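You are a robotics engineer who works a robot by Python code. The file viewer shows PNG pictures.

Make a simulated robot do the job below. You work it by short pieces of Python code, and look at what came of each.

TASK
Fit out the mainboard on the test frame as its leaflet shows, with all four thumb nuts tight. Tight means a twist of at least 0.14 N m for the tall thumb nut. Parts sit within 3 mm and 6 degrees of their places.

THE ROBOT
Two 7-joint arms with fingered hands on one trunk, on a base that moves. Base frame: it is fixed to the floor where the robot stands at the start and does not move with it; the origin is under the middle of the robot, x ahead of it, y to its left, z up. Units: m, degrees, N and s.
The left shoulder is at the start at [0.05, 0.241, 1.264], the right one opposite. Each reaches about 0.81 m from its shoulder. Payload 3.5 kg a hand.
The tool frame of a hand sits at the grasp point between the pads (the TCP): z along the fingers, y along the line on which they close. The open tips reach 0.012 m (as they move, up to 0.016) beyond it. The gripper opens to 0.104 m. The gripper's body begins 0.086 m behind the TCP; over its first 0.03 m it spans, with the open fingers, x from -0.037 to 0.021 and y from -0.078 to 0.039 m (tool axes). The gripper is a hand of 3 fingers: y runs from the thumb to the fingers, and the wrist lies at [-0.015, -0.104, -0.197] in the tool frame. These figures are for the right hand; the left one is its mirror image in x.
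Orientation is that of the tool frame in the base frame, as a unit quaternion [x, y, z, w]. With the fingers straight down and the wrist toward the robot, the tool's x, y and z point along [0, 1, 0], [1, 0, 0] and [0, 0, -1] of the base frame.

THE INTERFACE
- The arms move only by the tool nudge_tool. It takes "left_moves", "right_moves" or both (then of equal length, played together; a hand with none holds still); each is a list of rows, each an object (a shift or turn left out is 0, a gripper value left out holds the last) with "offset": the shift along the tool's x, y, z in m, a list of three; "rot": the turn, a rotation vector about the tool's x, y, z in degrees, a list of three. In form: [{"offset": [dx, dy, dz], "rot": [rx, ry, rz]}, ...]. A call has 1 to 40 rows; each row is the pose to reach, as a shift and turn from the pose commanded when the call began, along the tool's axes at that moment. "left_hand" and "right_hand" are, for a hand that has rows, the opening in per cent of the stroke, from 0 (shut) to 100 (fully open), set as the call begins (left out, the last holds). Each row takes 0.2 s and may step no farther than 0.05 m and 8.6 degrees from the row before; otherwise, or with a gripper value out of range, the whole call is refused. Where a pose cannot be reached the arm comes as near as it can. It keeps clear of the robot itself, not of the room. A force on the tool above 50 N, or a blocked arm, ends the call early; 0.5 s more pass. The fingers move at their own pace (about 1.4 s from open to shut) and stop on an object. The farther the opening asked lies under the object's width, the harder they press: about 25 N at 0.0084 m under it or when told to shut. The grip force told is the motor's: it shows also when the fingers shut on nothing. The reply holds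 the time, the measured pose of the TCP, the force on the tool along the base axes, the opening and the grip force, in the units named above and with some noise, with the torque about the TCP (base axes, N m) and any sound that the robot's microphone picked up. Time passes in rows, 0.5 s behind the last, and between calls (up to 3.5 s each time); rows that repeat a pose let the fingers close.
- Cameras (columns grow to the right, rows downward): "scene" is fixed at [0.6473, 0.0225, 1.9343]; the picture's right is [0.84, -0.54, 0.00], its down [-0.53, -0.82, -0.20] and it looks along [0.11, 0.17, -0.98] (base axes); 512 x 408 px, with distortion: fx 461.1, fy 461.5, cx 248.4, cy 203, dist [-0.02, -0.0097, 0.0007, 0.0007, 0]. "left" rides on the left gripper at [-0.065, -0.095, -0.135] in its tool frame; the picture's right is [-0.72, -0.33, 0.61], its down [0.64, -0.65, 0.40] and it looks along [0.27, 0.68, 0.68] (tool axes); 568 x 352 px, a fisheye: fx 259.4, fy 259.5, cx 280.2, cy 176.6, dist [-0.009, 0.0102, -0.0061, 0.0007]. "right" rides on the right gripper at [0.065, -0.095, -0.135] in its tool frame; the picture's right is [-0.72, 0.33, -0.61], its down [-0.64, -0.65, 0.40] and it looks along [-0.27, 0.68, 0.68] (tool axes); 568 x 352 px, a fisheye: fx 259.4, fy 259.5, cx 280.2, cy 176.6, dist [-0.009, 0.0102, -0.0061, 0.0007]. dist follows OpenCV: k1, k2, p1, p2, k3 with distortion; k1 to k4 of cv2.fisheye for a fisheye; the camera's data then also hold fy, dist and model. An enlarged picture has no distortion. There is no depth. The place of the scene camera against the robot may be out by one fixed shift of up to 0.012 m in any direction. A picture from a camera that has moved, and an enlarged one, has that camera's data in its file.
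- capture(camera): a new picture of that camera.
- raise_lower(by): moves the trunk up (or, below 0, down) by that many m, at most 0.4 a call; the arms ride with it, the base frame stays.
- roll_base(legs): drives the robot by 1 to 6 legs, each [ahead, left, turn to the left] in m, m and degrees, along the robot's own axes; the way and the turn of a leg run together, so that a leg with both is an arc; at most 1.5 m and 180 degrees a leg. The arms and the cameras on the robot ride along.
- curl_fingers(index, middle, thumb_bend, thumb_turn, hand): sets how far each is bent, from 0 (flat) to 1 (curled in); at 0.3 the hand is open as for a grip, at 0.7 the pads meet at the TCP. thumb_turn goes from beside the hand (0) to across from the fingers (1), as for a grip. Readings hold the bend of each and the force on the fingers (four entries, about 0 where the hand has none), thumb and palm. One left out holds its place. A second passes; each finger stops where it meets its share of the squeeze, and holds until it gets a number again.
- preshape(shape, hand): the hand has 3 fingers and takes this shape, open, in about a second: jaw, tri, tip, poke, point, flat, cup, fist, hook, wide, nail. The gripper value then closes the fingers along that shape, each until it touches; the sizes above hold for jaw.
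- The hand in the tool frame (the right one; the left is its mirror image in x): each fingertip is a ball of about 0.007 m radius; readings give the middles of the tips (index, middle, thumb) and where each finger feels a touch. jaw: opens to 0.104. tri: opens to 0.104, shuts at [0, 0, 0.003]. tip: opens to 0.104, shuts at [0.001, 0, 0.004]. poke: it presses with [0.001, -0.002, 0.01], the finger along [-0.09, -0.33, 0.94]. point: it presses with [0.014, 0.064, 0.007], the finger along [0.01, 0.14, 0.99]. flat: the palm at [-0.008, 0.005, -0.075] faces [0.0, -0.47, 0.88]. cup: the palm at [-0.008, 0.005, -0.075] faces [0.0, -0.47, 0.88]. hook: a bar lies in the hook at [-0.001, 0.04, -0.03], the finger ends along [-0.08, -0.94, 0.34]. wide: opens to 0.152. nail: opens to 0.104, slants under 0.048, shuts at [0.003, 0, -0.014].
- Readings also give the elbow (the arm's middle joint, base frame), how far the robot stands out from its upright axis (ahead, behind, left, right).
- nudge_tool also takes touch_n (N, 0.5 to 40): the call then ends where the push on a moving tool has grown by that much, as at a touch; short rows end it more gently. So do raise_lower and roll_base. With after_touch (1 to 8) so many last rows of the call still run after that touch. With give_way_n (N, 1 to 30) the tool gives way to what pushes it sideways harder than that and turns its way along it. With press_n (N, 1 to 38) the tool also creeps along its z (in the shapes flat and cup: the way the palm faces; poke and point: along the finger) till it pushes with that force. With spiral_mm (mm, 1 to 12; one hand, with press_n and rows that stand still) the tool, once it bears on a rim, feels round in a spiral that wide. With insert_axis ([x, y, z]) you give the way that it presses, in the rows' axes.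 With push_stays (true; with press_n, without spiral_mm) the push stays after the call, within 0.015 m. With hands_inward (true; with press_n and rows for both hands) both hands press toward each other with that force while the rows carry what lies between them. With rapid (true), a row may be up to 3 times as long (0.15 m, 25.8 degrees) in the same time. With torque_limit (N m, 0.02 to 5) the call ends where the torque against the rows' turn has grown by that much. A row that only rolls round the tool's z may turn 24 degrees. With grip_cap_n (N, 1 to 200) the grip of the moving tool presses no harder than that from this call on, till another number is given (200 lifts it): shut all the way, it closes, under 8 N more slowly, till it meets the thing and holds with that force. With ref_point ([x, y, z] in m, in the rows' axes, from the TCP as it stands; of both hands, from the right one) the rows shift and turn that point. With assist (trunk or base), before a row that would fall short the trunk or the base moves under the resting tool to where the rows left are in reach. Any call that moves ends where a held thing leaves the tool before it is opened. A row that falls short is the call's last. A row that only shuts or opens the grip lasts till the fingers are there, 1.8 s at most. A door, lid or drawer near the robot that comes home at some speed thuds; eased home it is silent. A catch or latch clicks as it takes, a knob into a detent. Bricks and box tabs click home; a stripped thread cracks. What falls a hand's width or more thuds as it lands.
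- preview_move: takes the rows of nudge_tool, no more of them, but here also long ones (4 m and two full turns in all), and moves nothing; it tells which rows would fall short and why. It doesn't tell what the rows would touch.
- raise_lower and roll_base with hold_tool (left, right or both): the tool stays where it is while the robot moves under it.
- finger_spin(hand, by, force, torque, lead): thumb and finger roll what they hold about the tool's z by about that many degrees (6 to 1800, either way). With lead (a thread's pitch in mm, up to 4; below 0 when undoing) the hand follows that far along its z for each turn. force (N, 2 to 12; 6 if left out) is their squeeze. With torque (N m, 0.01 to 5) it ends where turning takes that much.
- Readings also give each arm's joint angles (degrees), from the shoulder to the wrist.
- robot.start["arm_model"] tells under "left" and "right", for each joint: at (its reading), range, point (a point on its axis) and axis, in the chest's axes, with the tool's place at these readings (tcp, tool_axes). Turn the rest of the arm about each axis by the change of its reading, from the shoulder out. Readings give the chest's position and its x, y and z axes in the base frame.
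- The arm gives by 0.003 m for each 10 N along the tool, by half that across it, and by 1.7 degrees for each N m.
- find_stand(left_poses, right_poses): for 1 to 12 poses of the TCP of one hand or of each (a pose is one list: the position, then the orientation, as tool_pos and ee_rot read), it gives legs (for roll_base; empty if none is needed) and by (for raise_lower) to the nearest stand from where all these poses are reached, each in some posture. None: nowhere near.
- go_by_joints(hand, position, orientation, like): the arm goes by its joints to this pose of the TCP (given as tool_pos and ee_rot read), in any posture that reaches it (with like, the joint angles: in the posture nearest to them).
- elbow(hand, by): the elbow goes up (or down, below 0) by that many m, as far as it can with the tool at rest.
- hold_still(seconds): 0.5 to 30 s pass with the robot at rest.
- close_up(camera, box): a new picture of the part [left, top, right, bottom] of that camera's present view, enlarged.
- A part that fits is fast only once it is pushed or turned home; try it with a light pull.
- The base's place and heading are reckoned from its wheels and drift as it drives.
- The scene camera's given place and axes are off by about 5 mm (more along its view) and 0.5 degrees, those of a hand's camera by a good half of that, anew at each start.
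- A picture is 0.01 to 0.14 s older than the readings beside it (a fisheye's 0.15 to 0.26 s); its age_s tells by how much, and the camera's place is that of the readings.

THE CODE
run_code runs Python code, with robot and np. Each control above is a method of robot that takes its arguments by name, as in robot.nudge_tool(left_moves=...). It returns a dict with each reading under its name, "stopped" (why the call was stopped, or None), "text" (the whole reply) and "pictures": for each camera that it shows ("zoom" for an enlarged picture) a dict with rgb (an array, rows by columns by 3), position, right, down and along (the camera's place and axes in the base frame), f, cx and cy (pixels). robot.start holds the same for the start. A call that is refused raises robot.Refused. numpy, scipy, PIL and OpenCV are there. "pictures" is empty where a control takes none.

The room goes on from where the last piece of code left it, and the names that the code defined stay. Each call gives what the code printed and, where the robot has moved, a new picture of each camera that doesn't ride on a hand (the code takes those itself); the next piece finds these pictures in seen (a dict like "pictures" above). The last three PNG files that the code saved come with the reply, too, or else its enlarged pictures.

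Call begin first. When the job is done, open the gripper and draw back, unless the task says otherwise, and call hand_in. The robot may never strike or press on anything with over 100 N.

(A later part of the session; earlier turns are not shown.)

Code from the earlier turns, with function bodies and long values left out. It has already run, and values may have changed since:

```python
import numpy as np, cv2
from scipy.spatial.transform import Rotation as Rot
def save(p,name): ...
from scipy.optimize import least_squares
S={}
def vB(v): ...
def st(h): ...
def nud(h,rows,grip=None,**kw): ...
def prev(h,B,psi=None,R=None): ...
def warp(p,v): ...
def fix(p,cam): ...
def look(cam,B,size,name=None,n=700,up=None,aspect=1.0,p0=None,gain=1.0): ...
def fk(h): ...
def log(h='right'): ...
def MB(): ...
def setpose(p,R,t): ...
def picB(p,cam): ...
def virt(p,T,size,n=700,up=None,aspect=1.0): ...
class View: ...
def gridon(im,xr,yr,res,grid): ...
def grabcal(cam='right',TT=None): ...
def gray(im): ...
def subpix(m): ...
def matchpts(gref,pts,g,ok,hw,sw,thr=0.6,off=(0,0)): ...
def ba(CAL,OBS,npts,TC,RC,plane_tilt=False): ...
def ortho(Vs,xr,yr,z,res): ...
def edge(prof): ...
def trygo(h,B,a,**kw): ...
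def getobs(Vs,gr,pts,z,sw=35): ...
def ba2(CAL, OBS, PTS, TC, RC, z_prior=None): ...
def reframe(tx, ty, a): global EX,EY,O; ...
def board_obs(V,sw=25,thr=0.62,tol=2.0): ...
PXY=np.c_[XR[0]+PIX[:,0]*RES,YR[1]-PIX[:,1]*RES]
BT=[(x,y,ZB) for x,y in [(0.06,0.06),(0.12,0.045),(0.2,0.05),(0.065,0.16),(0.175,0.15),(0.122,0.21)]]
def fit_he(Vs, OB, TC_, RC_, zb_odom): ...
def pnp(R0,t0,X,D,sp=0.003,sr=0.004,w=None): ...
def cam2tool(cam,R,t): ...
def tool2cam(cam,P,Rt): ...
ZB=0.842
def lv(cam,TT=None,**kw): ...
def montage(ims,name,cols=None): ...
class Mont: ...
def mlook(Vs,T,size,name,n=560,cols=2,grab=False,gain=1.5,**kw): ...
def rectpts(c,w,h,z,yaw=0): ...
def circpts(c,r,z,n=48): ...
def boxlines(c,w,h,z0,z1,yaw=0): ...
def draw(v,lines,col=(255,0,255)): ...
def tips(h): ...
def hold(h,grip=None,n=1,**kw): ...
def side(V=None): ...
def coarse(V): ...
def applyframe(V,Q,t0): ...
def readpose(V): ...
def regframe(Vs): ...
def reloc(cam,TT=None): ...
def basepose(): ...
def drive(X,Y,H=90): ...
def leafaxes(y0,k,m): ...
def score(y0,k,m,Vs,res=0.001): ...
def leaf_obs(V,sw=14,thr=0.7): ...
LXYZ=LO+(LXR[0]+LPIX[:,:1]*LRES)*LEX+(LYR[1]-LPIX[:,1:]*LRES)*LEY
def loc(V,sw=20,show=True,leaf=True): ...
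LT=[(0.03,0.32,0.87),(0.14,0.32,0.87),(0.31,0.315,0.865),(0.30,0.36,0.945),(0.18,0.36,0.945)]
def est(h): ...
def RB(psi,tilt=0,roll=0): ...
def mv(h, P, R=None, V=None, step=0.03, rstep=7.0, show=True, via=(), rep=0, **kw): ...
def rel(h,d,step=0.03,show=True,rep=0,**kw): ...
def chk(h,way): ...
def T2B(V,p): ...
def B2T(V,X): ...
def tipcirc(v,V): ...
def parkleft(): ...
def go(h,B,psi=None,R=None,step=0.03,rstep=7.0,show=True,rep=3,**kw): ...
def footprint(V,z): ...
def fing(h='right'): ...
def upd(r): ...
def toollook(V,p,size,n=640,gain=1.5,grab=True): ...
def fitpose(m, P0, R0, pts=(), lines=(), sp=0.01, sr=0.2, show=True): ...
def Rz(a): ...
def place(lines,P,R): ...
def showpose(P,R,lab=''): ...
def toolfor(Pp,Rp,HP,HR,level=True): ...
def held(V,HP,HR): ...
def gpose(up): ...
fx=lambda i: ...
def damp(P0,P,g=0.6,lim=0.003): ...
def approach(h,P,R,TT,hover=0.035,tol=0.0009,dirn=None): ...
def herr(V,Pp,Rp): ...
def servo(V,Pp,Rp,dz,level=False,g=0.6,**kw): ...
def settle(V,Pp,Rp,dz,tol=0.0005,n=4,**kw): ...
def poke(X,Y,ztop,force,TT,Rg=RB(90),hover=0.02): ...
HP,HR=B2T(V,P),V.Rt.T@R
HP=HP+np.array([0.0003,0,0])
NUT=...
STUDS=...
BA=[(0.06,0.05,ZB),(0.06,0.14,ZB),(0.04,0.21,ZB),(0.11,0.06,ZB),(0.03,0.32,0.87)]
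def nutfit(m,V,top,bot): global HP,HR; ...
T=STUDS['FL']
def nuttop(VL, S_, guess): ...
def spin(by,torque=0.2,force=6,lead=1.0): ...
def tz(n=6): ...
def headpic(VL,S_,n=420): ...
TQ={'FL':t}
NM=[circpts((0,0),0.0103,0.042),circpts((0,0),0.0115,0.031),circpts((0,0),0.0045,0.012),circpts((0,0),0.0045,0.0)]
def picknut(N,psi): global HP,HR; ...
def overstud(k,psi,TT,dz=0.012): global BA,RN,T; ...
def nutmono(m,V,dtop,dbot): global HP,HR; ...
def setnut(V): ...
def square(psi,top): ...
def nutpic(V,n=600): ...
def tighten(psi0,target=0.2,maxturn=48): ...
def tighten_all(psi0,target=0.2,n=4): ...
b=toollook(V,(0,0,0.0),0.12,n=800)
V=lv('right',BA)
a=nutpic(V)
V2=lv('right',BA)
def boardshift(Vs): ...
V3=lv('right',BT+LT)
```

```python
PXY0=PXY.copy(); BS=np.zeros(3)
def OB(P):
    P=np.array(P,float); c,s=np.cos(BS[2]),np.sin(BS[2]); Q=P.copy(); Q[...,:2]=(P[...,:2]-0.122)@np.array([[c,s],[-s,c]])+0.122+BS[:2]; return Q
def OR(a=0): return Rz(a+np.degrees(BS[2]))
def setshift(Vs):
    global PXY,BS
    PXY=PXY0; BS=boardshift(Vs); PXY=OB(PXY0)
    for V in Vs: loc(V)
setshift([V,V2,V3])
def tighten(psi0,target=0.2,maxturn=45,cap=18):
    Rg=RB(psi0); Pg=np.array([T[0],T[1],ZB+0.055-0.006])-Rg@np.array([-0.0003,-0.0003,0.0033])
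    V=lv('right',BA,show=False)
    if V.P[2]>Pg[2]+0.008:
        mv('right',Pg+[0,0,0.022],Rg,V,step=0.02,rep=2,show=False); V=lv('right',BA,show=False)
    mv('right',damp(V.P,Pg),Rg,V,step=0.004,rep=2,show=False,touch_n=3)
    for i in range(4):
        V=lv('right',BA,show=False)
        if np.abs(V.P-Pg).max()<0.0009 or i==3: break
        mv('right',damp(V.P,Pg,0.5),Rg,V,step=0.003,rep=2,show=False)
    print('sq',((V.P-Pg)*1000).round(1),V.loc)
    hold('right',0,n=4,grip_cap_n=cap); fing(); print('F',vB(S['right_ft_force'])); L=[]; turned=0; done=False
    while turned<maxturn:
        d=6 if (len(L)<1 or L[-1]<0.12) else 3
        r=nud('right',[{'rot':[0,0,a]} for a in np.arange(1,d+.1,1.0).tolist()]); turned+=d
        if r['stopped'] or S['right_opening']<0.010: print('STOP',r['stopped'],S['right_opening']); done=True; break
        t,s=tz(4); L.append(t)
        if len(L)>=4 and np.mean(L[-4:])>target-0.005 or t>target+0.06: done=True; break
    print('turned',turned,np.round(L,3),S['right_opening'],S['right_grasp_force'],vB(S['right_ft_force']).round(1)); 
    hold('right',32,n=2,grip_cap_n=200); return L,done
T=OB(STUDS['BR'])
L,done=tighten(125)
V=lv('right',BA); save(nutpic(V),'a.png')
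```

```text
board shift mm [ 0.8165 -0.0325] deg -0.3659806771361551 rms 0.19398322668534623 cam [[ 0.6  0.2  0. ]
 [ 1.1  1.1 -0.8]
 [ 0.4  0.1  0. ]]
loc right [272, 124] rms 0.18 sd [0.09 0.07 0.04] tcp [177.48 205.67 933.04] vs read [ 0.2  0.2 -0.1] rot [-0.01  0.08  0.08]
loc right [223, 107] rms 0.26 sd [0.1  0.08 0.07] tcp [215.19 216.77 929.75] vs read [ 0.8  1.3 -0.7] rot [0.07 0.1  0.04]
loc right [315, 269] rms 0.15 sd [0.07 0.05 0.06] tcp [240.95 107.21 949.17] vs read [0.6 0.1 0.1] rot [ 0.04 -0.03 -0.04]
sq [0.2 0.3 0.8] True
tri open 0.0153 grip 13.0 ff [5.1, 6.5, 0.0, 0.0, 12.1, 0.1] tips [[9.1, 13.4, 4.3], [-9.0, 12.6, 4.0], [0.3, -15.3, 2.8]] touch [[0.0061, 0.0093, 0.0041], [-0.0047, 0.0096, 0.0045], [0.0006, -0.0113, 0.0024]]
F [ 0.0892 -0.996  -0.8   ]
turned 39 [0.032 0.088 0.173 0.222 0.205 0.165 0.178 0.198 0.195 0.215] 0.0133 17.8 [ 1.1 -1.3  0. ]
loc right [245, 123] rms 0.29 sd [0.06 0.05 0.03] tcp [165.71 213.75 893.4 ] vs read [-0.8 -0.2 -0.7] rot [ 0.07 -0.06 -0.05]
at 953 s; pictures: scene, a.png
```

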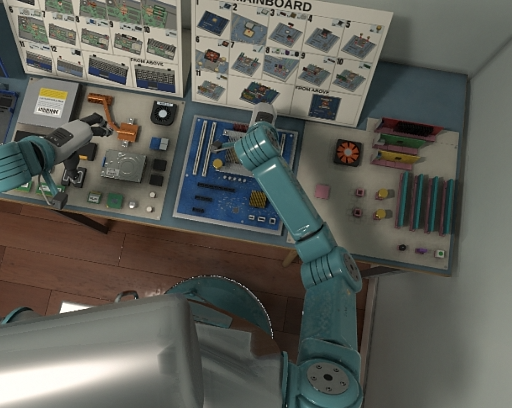

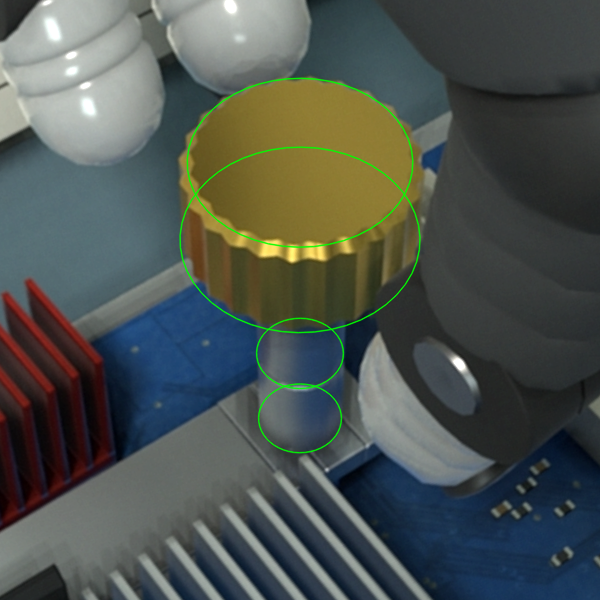

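```python
TQ['BR']=np.mean(L[-4:])
rel('right',(0,0,0.045),step=0.012,rep=0)
upd(robot.preshape(shape='tip',hand='right')); hold('right',31,grip_cap_n=200)
picknut(NUT['BR'],62)
def overstud(k,psi,TT,dz=0.012):
    global BA,T,RN
    BA=TT; T=OB(STUDS[k]); RN=Rz(psi-90)
    go('right',(T[0],T[1],0.955),psi,step=0.025,show=False)
    V=lv('right',BA)
    V=servo(V,T,RN,dz,step=0.008,touch_n=2)
    b=toollook(V,(0.0,0,0.018),0.06,n=900,gain=1.4); draw(b,place(NM,*held(V,HP,HR)))
    return V,Mont([b],'a.png',1)
V,m=overstud('FR',90,[(0.06,0.14,ZB),(0.07,0.06,ZB),(0.13,0.05,ZB),(0.13,0.09,ZB),(0.03,0.32,0.87)])
```

```text
right B [165.7 213.6 937.5] psi 86.1 z [-0.001  0.002 -1.   ] F [ 0.8 -0.5  0.2] T [ 0.03  0.01 -0.04] open 0.0336 grip 0.1 q [43, 9, -40, 92, 6, -88, 44] elb [ 352.  -87. 1042.] stop None
err [-0.4  0.5  1. ] False None
err [-0.5  0.4  1.4] False None
err [-0.3  0.3 -0.8] False None
right B [474.8 126.8 861.7] psi 61.9 z [-0.003 -0.004 -1.   ] F [ 0.1 -0.7  0.6] T [-0.01  0.02 -0.02] open 0.0323 grip 0.1 q [10, 42, -13, 106, 15, -74, 51] elb [ 522. -240. 1043.] stop None
tip open 0.0156 grip 7.6 ff [7.4, 0.0, 0.0, 0.1, 7.5, 0.0] tips [[1.3, 14.9, 3.6], [-9.7, -4.6, -53.7], [-0.5, -16.4, 2.2]] touch [[-0.0001, 0.0109, 0.0043], None, [0.0006, -0.0114, 0.0027]]
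no loc; tcp [474.7 126.5 861.4]
 [ 0.06 -0.27 38.79] rxyz [0.29 0.05 0.02]
right B [473.7 125.7 944.7] psi 61.9 z [-0.004 -0.002 -1.   ] F [-0.8  0.2 -0.6] T [ 0.02 -0.05  0.03] open 0.0156 grip 7.8 q [15, 47, -10, 116, 23, -87, 51] elb [ 541. -221. 1065.] stop None
tip open 0.0156 grip 7.8 ff [7.4, 0.0, 0.0, 0.1, 7.3, 0.0] tips [[1.3, 14.9, 3.6], [-7.9, -3.2, -58.2], [-0.5, -16.4, 2.2]] touch [[-0.0002, 0.0098, 0.0043], None, [0.0005, -0.0108, 0.0028]]
loc right [220, 82] rms 0.15 sd [0.18 0.09 0.08] tcp [164.09 122.45 955.52] vs read [-0.6 -0.5 -0.2] rot [ 0.03 -0.1   0.08]
held err [ 2.52 -1.07 11.87] rot [ 0.09 -0.14 -0.07] F [-0.3 -0.6  0.9] None True
at 976 s; pictures: scene, a.png
```

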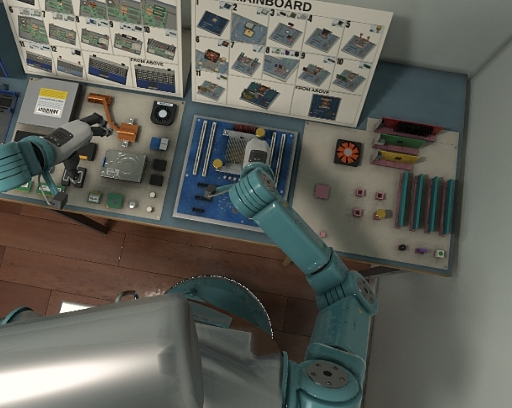

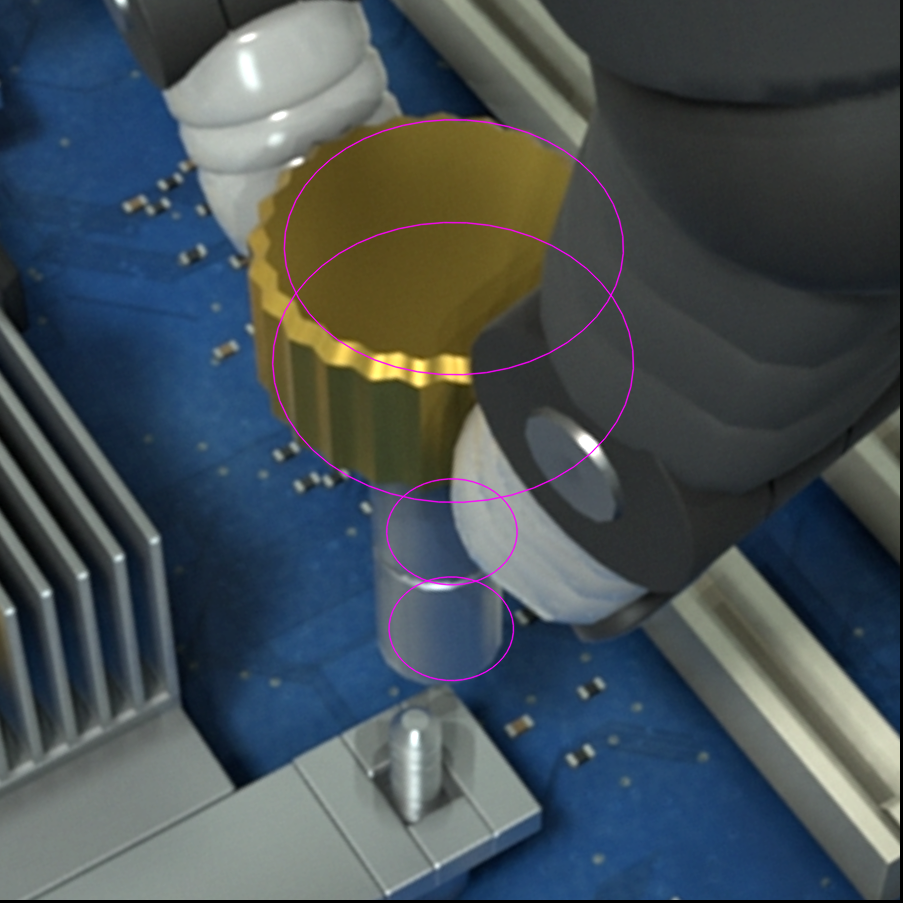

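```python
nutmono(m,V,(-24,-7),(-11,2))
V,e=setnut(V); ims=[nutpic(V)]
if e[2]<-0.0045:
    V=square(90,ZB+0.058); spin(1190)
    V=lv('right',BA); ims.append(nutpic(V))
Mont(ims,'a.png')
```

```text
bottom in hand [ 0.84 -0.01 38.74] rxyz [-1.03 -0.16  0.02]
held err [-0.72 -0.09  4.58] rot [-0.08  0.21  0.32] F [-0.1 -0.9 -0.4] None True
held err [-1.23  1.14  3.51] rot [-0.08  0.23 -0.16] F [-0.1 -0.6 -0.2] None True
held err [0.93 0.86 2.19] rot [ 0.49 -0.21  0.26] F [-0.1 -0.3  0.4] None True
held err [-0.43 -0.15  2.02] rot [-0.27 -0.14  0.11] F [ 0.   0.7 -1. ] None True
held err [-0.04  0.21 -1.42] rot [-0.07  0.2  -0.27] F [ 0.2  0.6 -0.4] None True
right B [164.2 121.9 894.1] psi 89.6 z [-0.006  0.017 -1.   ] F [ 0.2 -0.7  4.4] T [-0.01  0.01 -0.05] open 0.0166 grip 8.3 q [30, 18, -47, 111, 2, -89, 51] elb [ 395. -147. 1009.] stop None
held err [-0.4   0.85 -7.38] rot [ 0.04  0.19 -0.27] F [ 0.2 -0.7  4.4] None True
sq [-0.   0.1  1. ]
right B [166.5 121.7 894.7] psi 89.7 z [-0.004  0.    -1.   ] F [-0.1 -0.1  0.9] T [ 0.01  0.02 -0.02] open 0.0248 grip 0.0 q [30, 18, -47, 110, 3, -89, 50] elb [ 391. -146. 1009.] stop None
{'fingers rolled': 1188.0, 'strokes': 29}
loc right [217, 59] rms 0.21 sd [0.12 0.05 0.05] tcp [165.25 121.84 894.64] vs read [-0.7  0.1 -0.8] rot [-0.03  0.01  0.01]
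at 1045 s; pictures: scene, a.png
```

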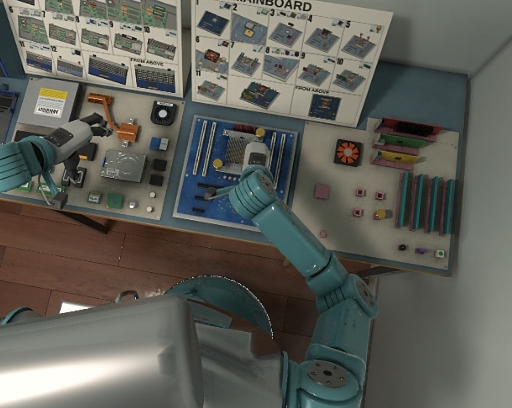

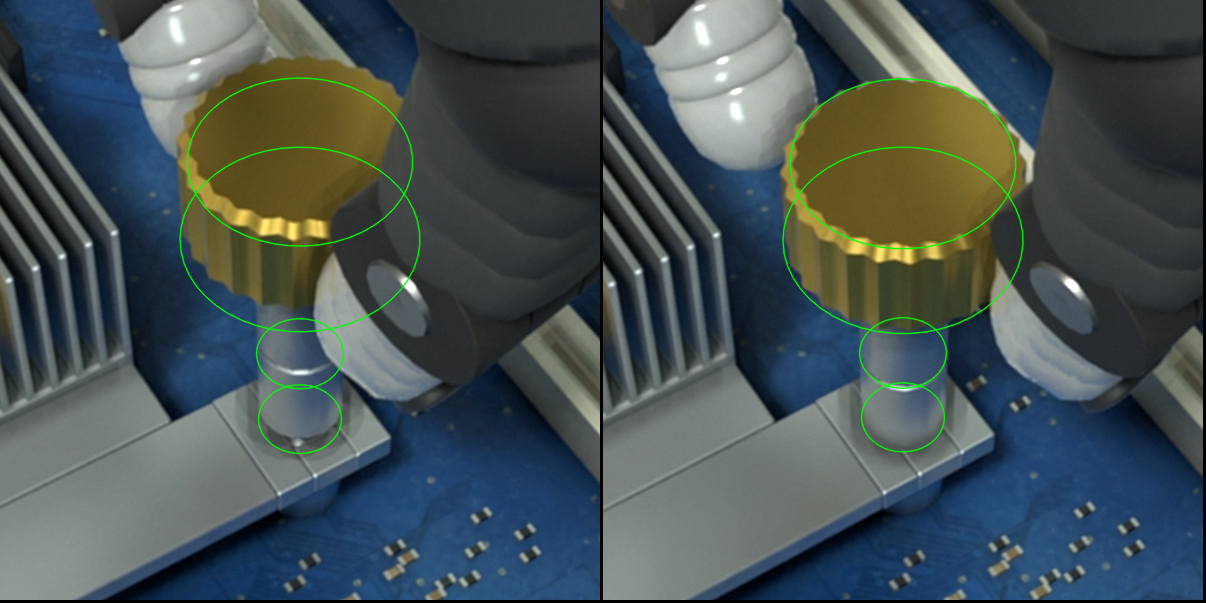

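```python
def totri():
    hold('right',33,n=2,grip_cap_n=200); rel('right',(0,0,0.03),step=0.012,rep=0,show=False)
    upd(robot.preshape(shape='tri',hand='right')); hold('right',32,n=2)
def tighten_all(k,psi0,n=4):
    for i in range(n):
        L,done=tighten(psi0,maxturn=54)
        if done: break
    TQ[k]=np.mean(L[-4:]); return L
totri(); L=tighten_all('FR',130)
V=lv('right',BA); save(nutpic(V),'a.png'); print(TQ)
```

```text
sq [ 0.4 -0.8  0.1] True
tri open 0.0147 grip 17.9 ff [7.6, 7.8, 0.0, 0.1, 15.2, 0.0] tips [[8.5, 12.0, 4.4], [-8.8, 14.0, 3.6], [1.3, -15.5, 2.4]] touch [[0.0047, 0.0087, 0.0041], [-0.0054, 0.0105, 0.0032], [-0.0002, -0.0103, 0.0023]]
F [ 0.7656 -0.2527 -0.3   ]
turned 57 [0.058 0.092 0.098 0.11  0.125 0.118 0.095 0.132 0.132 0.115 0.152] 0.0122 18.0 [-0.4 -0.9  1.3]
sq [-0.1  0.8 -0.1] True
tri open 0.011 grip 12.7 ff [7.0, 5.2, 0.0, 0.1, 11.7, 0.1] tips [[9.1, 10.2, 4.8], [-9.0, 11.6, 4.6], [-0.3, -17.1, 2.9]] touch [[0.0054, 0.0067, 0.0049], [-0.0063, 0.0077, 0.0041], [0.0003, -0.012, 0.0037]]
F [-0.9514 -0.5872 -0.7   ]
STOP None 0.0097
turned 39 [0.068 0.138 0.108 0.013 0.07  0.17  0.165] 0.0097 18.0 [-3.4 -0.5 -0.3]
loc right [222, 59] rms 0.21 sd [0.12 0.05 0.05] tcp [164.75 121.33 894.35] vs read [0.  0.3 0.2] rot [ 0.03  0.01 -0.03]
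{'FL': np.float64(0.19375), 'BR': np.float64(0.19625), 'FR': np.float64(0.104375)}
at 1126 s; pictures: scene, a.png
```

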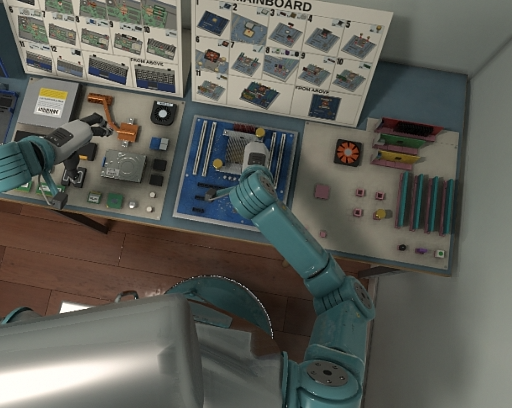

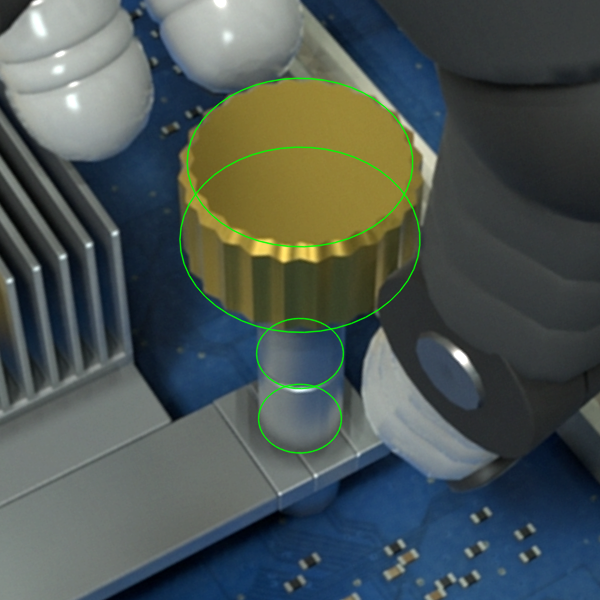

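```python
def tighten(psi0,target=0.2,maxturn=45,cap=18):
    Rg=RB(psi0); Pg=np.array([T[0],T[1],ZB+0.055-0.006])-Rg@np.array([0.0,-0.0003,0.0035])
    V=lv('right',BA,show=False)
    if V.P[2]>Pg[2]+0.008:
        mv('right',Pg+[0,0,0.022],Rg,V,step=0.02,rep=2,show=False); V=lv('right',BA,show=False)
    mv('right',damp(V.P,Pg),Rg,V,step=0.004,rep=2,show=False,touch_n=3)
    for i in range(4):
        V=lv('right',BA,show=False)
        if np.abs(V.P-Pg).max()<0.0009 or i==3: break
        mv('right',damp(V.P,Pg,0.5),Rg,V,step=0.003,rep=2,show=False)
    print('sq',((V.P-Pg)*1000).round(1),V.loc)
    hold('right',0,n=6,grip_cap_n=cap); fing(); L=[]; G=[]; turned=0; done=False
    while turned<maxturn:
        d=6 if (len(L)<1 or L[-1]<0.12) else 3
        r=nud('right',[{'rot':[0,0,a]} for a in np.arange(1,d+.1,1.0).tolist()]); turned+=d
        if r['stopped'] or S['right_opening']<0.006: print('STOP',r['stopped'],S['right_opening']); done=True; break
        t,s=tz(4); L.append(t); G.append((S['right_grasp_force'],round(S['right_opening']*1000,1)))
        if len(L)>=4 and np.mean(L[-4:])>target-0.005 or t>target+0.06: done=True; break
    print('turned',turned,np.round(L,3),G,vB(S['right_ft_force']).round(1)); 
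    hold('right',32,n=2,grip_cap_n=200); return L,done
L=tighten_all('FR',130,n=2)
V=lv('right',BA); save(nutpic(V),'a.png'); print(TQ)
```

```text
sq [ 0.  -0.2  0.4] True
tri open 0.0117 grip 17.8 ff [8.9, 7.9, 0.0, 0.0, 17.9, 0.0] tips [[10.5, 10.9, 4.0], [-8.8, 12.8, 4.4], [0.2, -15.7, 2.3]] touch [[0.0071, 0.0085, 0.0038], [-0.006, 0.0092, 0.004], [-0.0003, -0.0113, 0.0028]]
turned 33 [0.06  0.138 0.175 0.172 0.148 0.21  0.21  0.18  0.205] [(18.1, 11.6), (18.5, 11.9), (17.8, 11.5), (17.9, 10.9), (18.0, 11.6), (17.4, 11.6), (17.7, 11.5), (18.4, 11.2), (18.0, 10.7)] [ 3.2 -3.1  0.4]
loc right [223, 72] rms 0.20 sd [0.11 0.05 0.05] tcp [165.35 120.8  894.81] vs read [ 0.1  0.1 -0.9] rot [ 0.03 -0.03 -0.04]
{'FL': np.float64(0.19375), 'BR': np.float64(0.19625), 'FR': np.float64(0.20125000000000004)}
at 1159 s; pictures: scene, a.png
```

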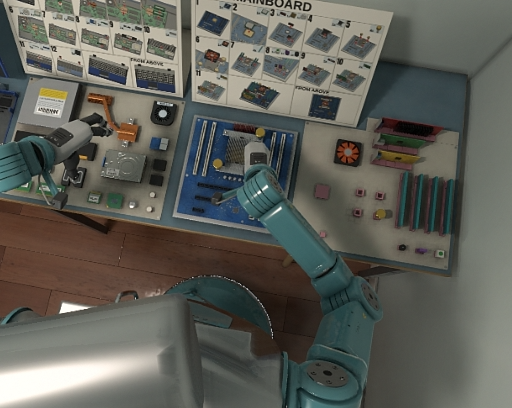

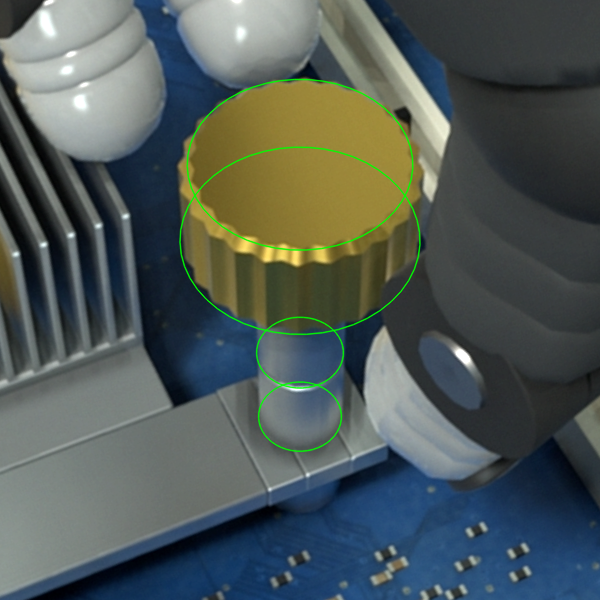

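```python
rel('right',(0,0,0.045),step=0.012,rep=0)
upd(robot.preshape(shape='tip',hand='right')); hold('right',31,grip_cap_n=200)
picknut(NUT['FR'],92)
V,m=overstud('BL',110,[(0.06,0.14,ZB),(0.03,0.21,ZB),(0.0,0.16,ZB),(0.07,0.08,ZB),(0.03,0.32,0.87)])
```

```text
right B [164.8 120.6 939.1] psi 97.1 z [-0.007 -0.008 -1.   ] F [ 0.1  0.5 -0.2] T [ 0.01 -0.02  0.05] open 0.031 grip 0.0 q [33, 18, -44, 115, 10, -94, 42] elb [ 398. -131. 1017.] stop None
err [0.7 0.7 0.1] True None
right B [474.7  77.3 861.9] psi 92.1 z [-0.    -0.004 -1.   ] F [ 0.5 -0.5 -0.6] T [-0.01 -0.02 -0.04] open 0.0311 grip 0.2 q [-7, 57, -6, 111, 39, -52, 25] elb [ 575. -294. 1095.] stop None
tip open 0.0195 grip 8.0 ff [6.5, 0.0, 0.0, 0.0, 6.4, 0.0] tips [[-0.8, 16.6, 3.7], [-9.2, -3.6, -56.6], [-0.3, -16.3, 2.4]] touch [[0.0009, 0.0117, 0.0032], None, [0.0009, -0.0096, 0.0036]]
loc right [0, 44] rms 0.05 sd [0.63 0.61 0.64] tcp [475.94  77.21 861.97] vs read [ 0.6 -0.1  0. ] rot [ 0.   -0.05 -0.01]
 [ 1.46 -1.08 39.37] rxyz [ 0.1  -0.03 -0.31]
right B [476.3  78.  947.9] psi 92.1 z [-0.    -0.004 -1.   ] F [-0.1 -0.1 -0.1] T [-0.04 -0.01 -0.03] open 0.0192 grip 7.8 q [-8, 66, 4, 121, 48, -61, 29] elb [ 598. -287. 1139.] stop None
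tip open 0.0192 grip 7.8 ff [6.6, 0.1, 0.0, 0.0, 6.3, 0.0] tips [[-0.8, 16.6, 3.7], [-8.6, -3.1, -58.4], [-0.3, -16.3, 2.4]] touch [[0.0006, 0.0115, 0.0027], None, [0.0011, -0.0105, 0.0028]]
loc right [258, 48] rms 0.26 sd [0.16 0.11 0.06] tcp [ 79.62 210.87 955.65] vs read [ 0.1  0.3 -0.1] rot [-0.05  0.01  0.09]
held err [-0.99  0.54 12.24] rot [-0.39 -0.43 -0.1 ] F [-0.2 -0.3 -0.5] None True
at 1181 s; pictures: scene, a.png
```

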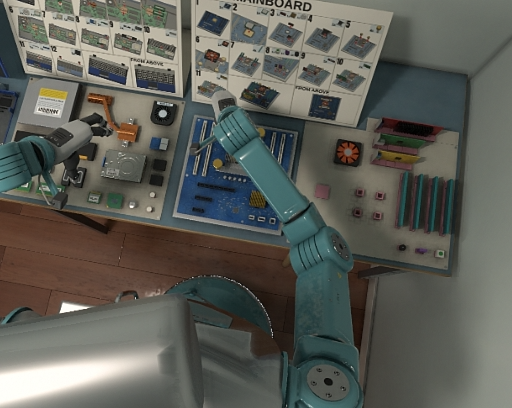

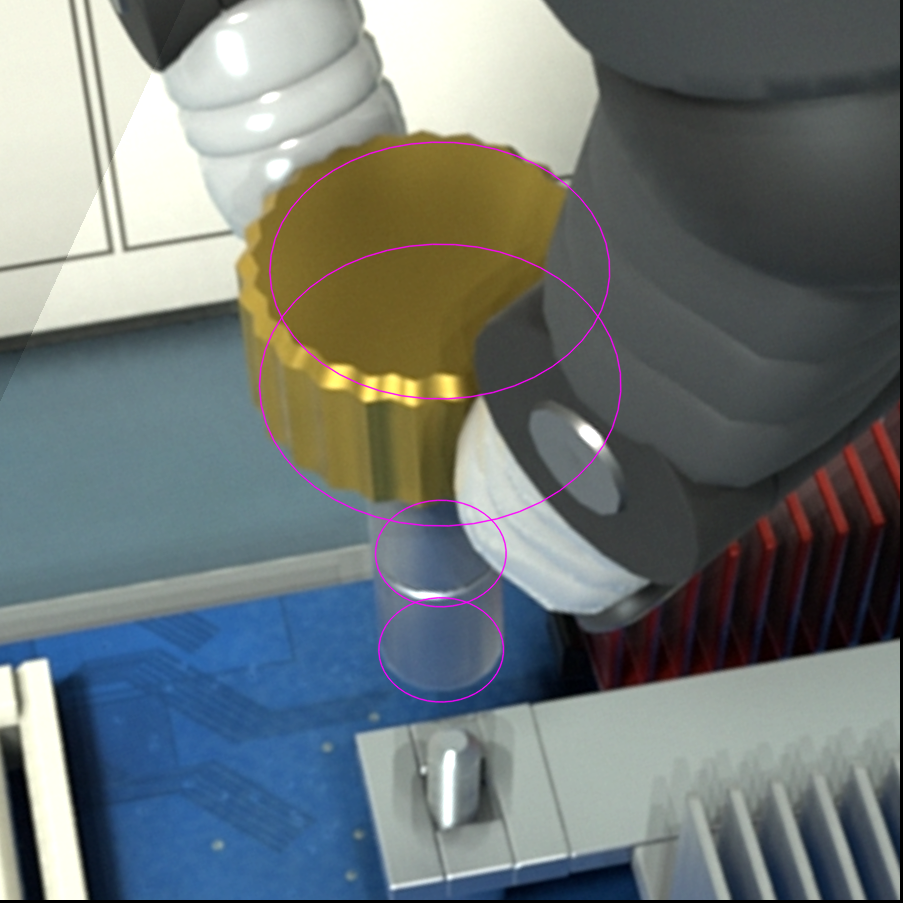

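```python
nutmono(m,V,(-20,-12),(-1,-11))
V,e=setnut(V); ims=[nutpic(V)]
if e[2]<-0.0045:
    V=square(110,ZB+0.058); spin(1200)
    V=lv('right',BA); ims.append(nutpic(V))
    totri(); L=tighten_all('BL',140,n=3)
    V=lv('right',BA); ims.append(nutpic(V))
Mont(ims,'a.png',3); print(TQ)
```

```text
bottom in hand [ 1.04 -0.29 39.29] rxyz [-0.74 -1.33 -0.3 ]
held err [0.64 1.12 4.55] rot [ 0.15  0.14 -0.13] F [ 1.  -0.3 -0.2] None True
held err [-0.03 -0.12  2.3 ] rot [ 0.12  0.1  -0.13] F [ 0.3 -0.2 -1.6] None True
held err [-0.52  0.67 -1.6 ] rot [ 0.12  0.05 -0.13] F [ 0.8  0.2 -1.2] None True
right B [ 83.6 214.6 897.1] psi 110.5 z [-0.031  0.005 -1.   ] F [ 0.6 -0.1  3. ] T [-0.01  0.02  0.  ] open 0.0189 grip 7.7 q [46, 6, -48, 80, 18, -69, 28] elb [ 332.  -76. 1049.] stop None
held err [-0.35  0.19 -5.79] rot [0.07 0.04 0.43] F [ 0.6 -0.1  3. ] None True
sq [-0.3 -0.2 -0.3]
right B [ 82.6 216.8 895.2] psi 129.9 z [ 0.001 -0.002 -1.   ] F [-0.3 -0.6 -0.2] T [ 0.01  0.01 -0.02] open 0.0405 grip 0.0 q [48, 8, -47, 75, 33, -65, 4] elb [ 340.  -68. 1061.] stop the twist at the wrist rose to the torque asked for
{'fingers rolled': 1188.0, 'strokes': 28}
loc right [36, 0] rms 0.19 sd [0.38 0.37 0.34] tcp [ 82.37 215.35 894.23] vs read [-0.6 -0.5 -1.6] rot [-0.13  0.02 -2.37]
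sq [-0.6 -0.4 -0.1] True
tri open 0.0119 grip 17.8 ff [8.7, 11.2, 0.0, 0.1, 18.3, 0.0] tips [[9.1, 10.9, 4.1], [-8.3, 12.9, 4.3], [-0.1, -16.6, 2.9]] touch [[0.0062, 0.0085, 0.0037], [-0.0075, 0.0094, 0.0037], [0.0, -0.01, 0.0029]]
turned 33 [0.08  0.132 0.143 0.182 0.182 0.173 0.198 0.195 0.24 ] [(17.9, 12.1), (17.7, 11.5), (17.8, 11.5), (18.0, 11.4), (18.2, 11.4), (17.8, 11.7), (17.9, 11.6), (18.0, 11.6), (17.6, 11.5)] [-3.1 -3.4 -0.5]
loc right [181, 40] rms 0.35 sd [0.14 0.08 0.05] tcp [ 79.43 212.93 893.87] vs read [-0.8  0.3 -0.4] rot [-0.01 -0.06  0.01]
{'FL': np.float64(0.19375), 'BR': np.float64(0.19625), 'FR': np.float64(0.20125000000000004), 'BL': np.float64(0.20124999999999998)}
at 1336 s; pictures: scene, a.png
```

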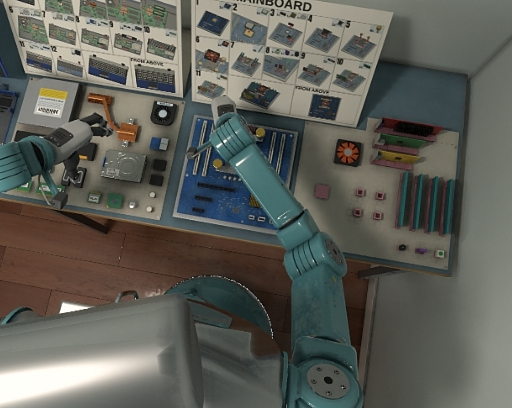

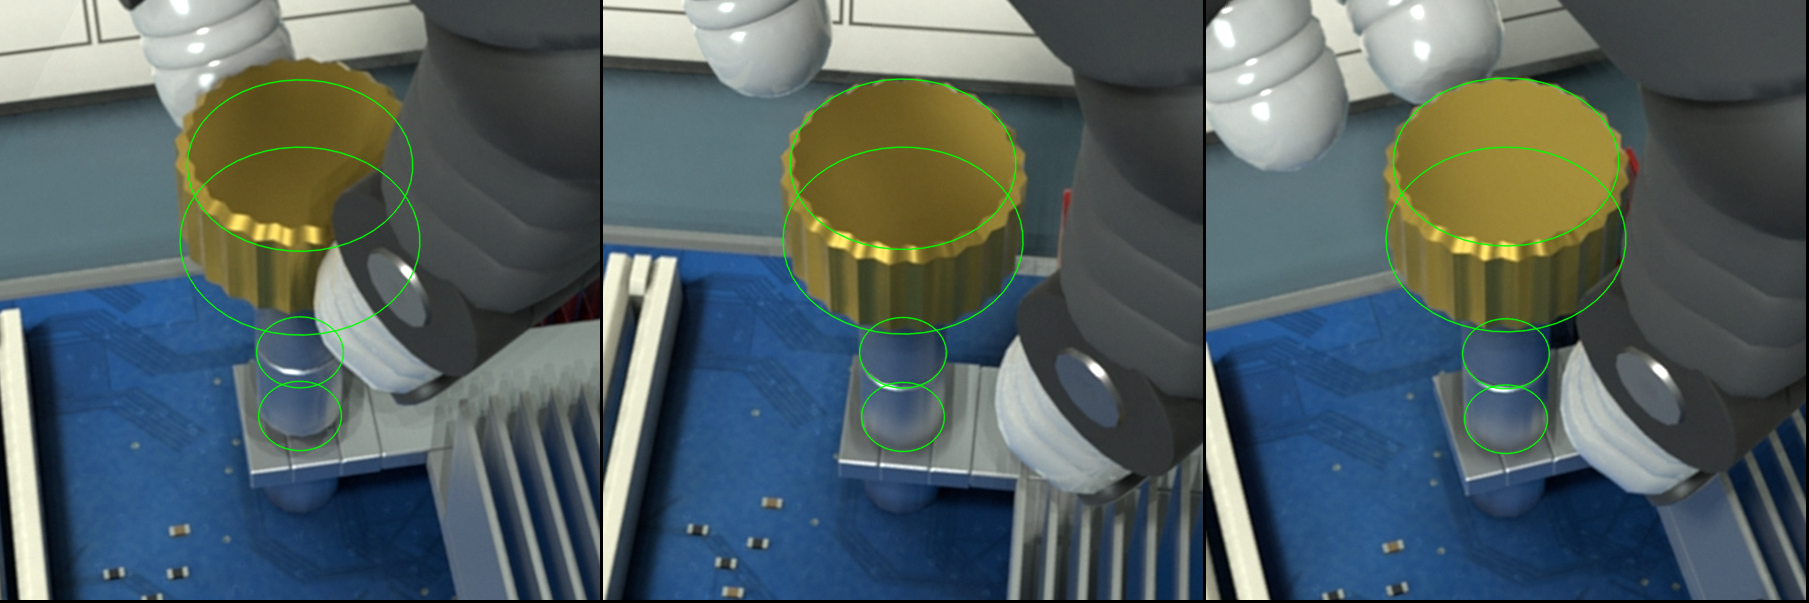

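```python
import inspect
rel('right',(0,0,0.045))
st('right')
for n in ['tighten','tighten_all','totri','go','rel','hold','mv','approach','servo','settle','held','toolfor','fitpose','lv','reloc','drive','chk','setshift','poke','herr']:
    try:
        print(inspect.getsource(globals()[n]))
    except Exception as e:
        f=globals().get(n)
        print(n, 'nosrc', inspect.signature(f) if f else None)
```

```text
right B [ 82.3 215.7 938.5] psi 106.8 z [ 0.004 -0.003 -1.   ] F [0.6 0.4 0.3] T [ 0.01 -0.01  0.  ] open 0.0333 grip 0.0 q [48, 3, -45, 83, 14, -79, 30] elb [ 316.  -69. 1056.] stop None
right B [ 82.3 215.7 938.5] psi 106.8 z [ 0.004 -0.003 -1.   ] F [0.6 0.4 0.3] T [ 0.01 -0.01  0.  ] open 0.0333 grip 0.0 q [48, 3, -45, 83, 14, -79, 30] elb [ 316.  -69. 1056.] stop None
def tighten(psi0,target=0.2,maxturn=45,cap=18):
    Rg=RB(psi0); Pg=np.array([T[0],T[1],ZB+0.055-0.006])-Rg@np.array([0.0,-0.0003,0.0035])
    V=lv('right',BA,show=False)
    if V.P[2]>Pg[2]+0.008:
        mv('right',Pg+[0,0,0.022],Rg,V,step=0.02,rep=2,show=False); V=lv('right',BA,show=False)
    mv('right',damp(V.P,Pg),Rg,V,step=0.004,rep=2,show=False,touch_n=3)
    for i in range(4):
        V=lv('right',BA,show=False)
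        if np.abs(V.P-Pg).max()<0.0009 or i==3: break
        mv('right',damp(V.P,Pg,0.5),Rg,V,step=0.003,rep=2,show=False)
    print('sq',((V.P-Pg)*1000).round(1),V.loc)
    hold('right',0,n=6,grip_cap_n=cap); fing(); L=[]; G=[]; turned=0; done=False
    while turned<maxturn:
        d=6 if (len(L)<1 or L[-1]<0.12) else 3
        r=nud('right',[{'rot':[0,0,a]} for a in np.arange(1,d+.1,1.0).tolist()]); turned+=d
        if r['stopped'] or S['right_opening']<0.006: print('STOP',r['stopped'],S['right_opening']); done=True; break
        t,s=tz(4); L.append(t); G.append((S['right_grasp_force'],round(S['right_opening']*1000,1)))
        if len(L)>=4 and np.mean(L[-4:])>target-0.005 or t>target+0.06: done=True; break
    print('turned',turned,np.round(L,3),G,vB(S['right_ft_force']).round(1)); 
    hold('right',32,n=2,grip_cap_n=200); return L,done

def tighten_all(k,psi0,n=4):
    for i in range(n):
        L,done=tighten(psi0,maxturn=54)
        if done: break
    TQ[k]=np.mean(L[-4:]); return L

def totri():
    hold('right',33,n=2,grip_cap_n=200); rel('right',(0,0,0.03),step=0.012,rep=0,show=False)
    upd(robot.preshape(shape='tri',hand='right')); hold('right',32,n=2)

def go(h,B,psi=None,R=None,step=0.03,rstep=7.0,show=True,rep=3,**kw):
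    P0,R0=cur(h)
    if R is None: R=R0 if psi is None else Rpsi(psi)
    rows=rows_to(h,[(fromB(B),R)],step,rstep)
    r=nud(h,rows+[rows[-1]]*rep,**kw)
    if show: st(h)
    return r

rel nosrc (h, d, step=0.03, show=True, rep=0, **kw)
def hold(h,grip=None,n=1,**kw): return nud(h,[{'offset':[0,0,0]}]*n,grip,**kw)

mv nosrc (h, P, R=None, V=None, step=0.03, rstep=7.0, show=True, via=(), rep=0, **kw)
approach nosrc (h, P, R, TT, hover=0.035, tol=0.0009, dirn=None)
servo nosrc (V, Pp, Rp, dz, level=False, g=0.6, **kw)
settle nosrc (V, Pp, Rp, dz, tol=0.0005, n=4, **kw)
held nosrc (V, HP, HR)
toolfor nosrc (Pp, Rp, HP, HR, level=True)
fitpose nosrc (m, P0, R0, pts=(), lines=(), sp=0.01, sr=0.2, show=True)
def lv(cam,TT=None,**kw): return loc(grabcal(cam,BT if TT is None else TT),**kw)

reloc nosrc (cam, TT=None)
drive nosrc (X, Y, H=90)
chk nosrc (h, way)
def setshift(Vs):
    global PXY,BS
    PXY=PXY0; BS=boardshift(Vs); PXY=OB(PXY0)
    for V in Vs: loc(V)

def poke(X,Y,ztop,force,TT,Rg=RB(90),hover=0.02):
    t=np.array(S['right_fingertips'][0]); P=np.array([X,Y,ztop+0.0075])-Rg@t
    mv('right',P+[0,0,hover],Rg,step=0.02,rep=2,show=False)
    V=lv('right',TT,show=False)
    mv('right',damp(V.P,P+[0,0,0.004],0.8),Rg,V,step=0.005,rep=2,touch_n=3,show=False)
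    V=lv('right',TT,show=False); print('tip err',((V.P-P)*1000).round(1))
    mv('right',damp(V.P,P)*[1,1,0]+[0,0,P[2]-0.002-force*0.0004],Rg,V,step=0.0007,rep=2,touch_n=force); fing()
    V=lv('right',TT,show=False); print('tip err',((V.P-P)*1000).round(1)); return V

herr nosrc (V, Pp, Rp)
at 1336 s; pictures: scene
```

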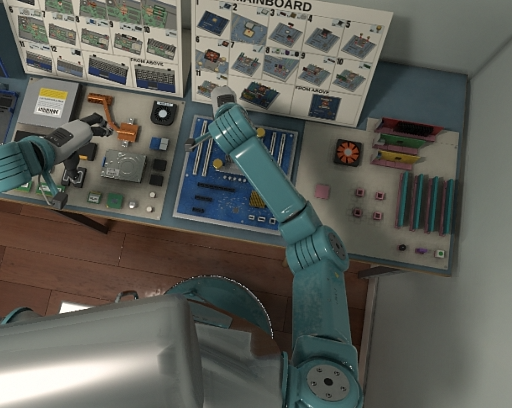

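```python
T=OB(STUDS['FL']); BA=[(0.06,0.05,ZB),(0.06,0.14,ZB),(0.04,0.21,ZB),(0.11,0.06,ZB),(0.03,0.32,0.87)]
print(T)
go('right',(T[0],T[1],0.94),psi=130)
V=lv('right',BA); 
print(V.P, V.loc)
V.look(np.array([T[0],T[1],ZB+0.05]),0.12,'a.png')
```

```text
[0.0806 0.1214 0.864 ]
right B [ 79.  122.  940.9] psi 130.3 z [-0.004  0.005 -1.   ] F [-0.4 -0.2 -0.2] T [-0.04  0.03  0.  ] open 0.0333 grip 0.0 q [40, 13, -47, 105, 27, -81, 16] elb [ 366. -102. 1033.] stop None
loc right [191, 0] rms 0.22 sd [0.27 0.16 0.1 ] tcp [ 78.41 121.93 942.  ] vs read [-0.2  0.1  0.1] rot [ 0.07 -0.08  0.07]
[0.0784 0.1219 0.942 ] True
at 1338 s; pictures: scene, a.png
```

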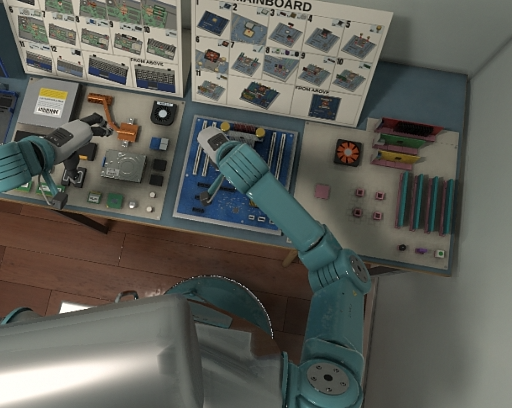

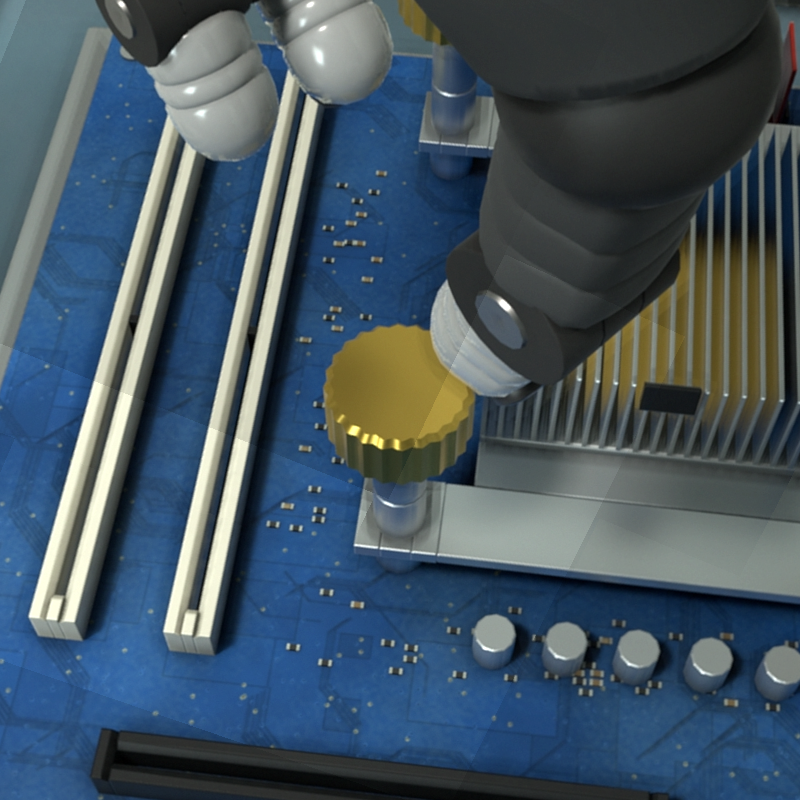

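```python
L,done=tighten(130,target=0.19,maxturn=36)
st('right'); print(done)
```

```text
sq [ 0.8 -0.7  0.2] True
tri open 0.0162 grip 12.0 ff [5.0, 4.4, 0.0, 0.1, 9.9, 0.0] tips [[9.1, 12.6, 3.7], [-8.6, 13.6, 3.4], [0.4, -15.8, 1.7]] touch [[0.0062, 0.0089, 0.0042], [-0.006, 0.0108, 0.0027], [-0.0001, -0.0099, 0.0019]]
turned 36 [0.032 0.11  0.12  0.162 0.162 0.173 0.183 0.19  0.155] [(18.0, 14.6), (17.5, 15.0), (17.8, 14.4), (18.5, 14.4), (18.2, 14.4), (18.0, 14.3), (18.1, 14.3), (18.7, 14.3), (18.1, 14.3)] [-2.6  3.6 -0.4]
right B [ 80.7 120.5 895.3] psi 93.9 z [-0.006 -0.    -1.   ] F [ 0.2 -0.4 -0.5] T [ 0.02  0.01 -0.02] open 0.0349 grip 0.1 q [30, 3, -49, 101, -5, -89, 46] elb [ 318. -140. 1003.] stop None
False
at 1374 s; pictures: scene, 2868_zoom.png, 2869_zoom.png, 2870_zoom.png
```

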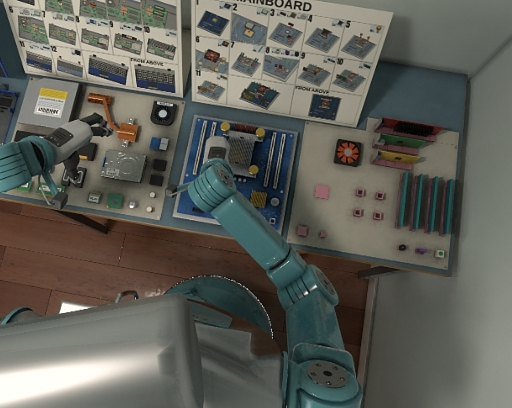

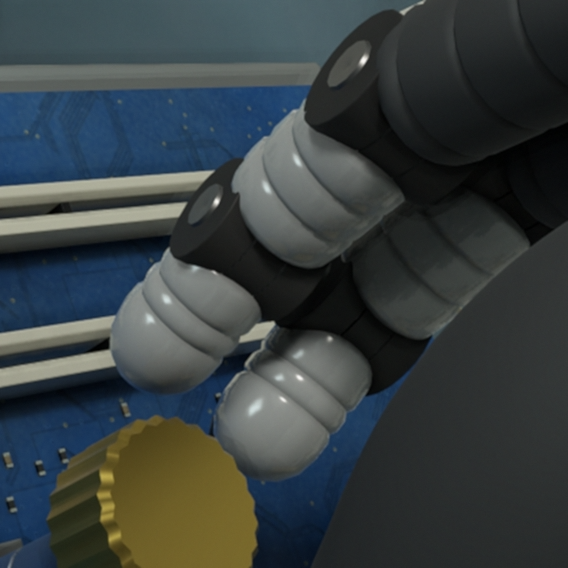

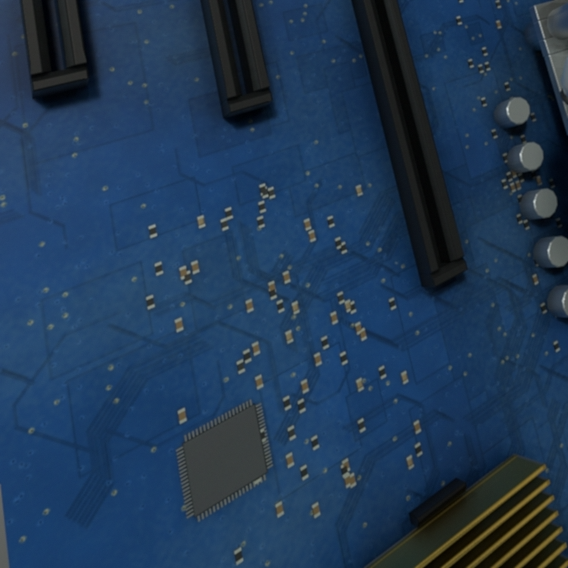

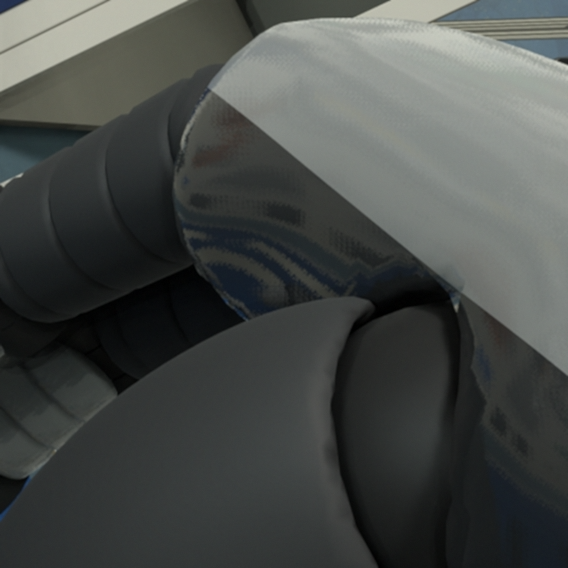

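```python
L,done=tighten(130,target=0.2,maxturn=42,cap=20)
st('right'); print(done)
```

```text
sq [-0.3  0.2 -0.8] True
tri open 0.0125 grip 14.5 ff [5.9, 6.9, 0.1, 0.1, 13.3, 0.1] tips [[9.6, 10.4, 4.0], [-8.8, 12.2, 3.9], [0.3, -17.1, 3.4]] touch [[0.0068, 0.0071, 0.0035], [-0.0073, 0.0079, 0.0043], [-0.0007, -0.0108, 0.003]]
turned 39 [0.078 0.12  0.17  0.188 0.195 0.198 0.175 0.185 0.19  0.228 0.255] [(19.9, 11.2), (19.5, 11.9), (19.4, 11.5), (20.1, 12.0), (20.9, 11.7), (19.7, 11.7), (19.9, 11.7), (20.1, 11.8), (20.1, 11.7), (20.1, 11.7), (20.2, 11.7)] [ 1.3 -4.  -1.2]
right B [ 80.9 122.6 894.5] psi 91.1 z [ 0.004  0.001 -1.   ] F [ 0.1  0.5 -0.8] T [-0.01 -0.01  0.  ] open 0.0331 grip 0.0 q [31, 2, -49, 100, -7, -90, 48] elb [ 310. -142. 1001.] stop None
True
at 1413 s; pictures: scene, 2929_zoom.png, 2930_zoom.png, 2931_zoom.png
```

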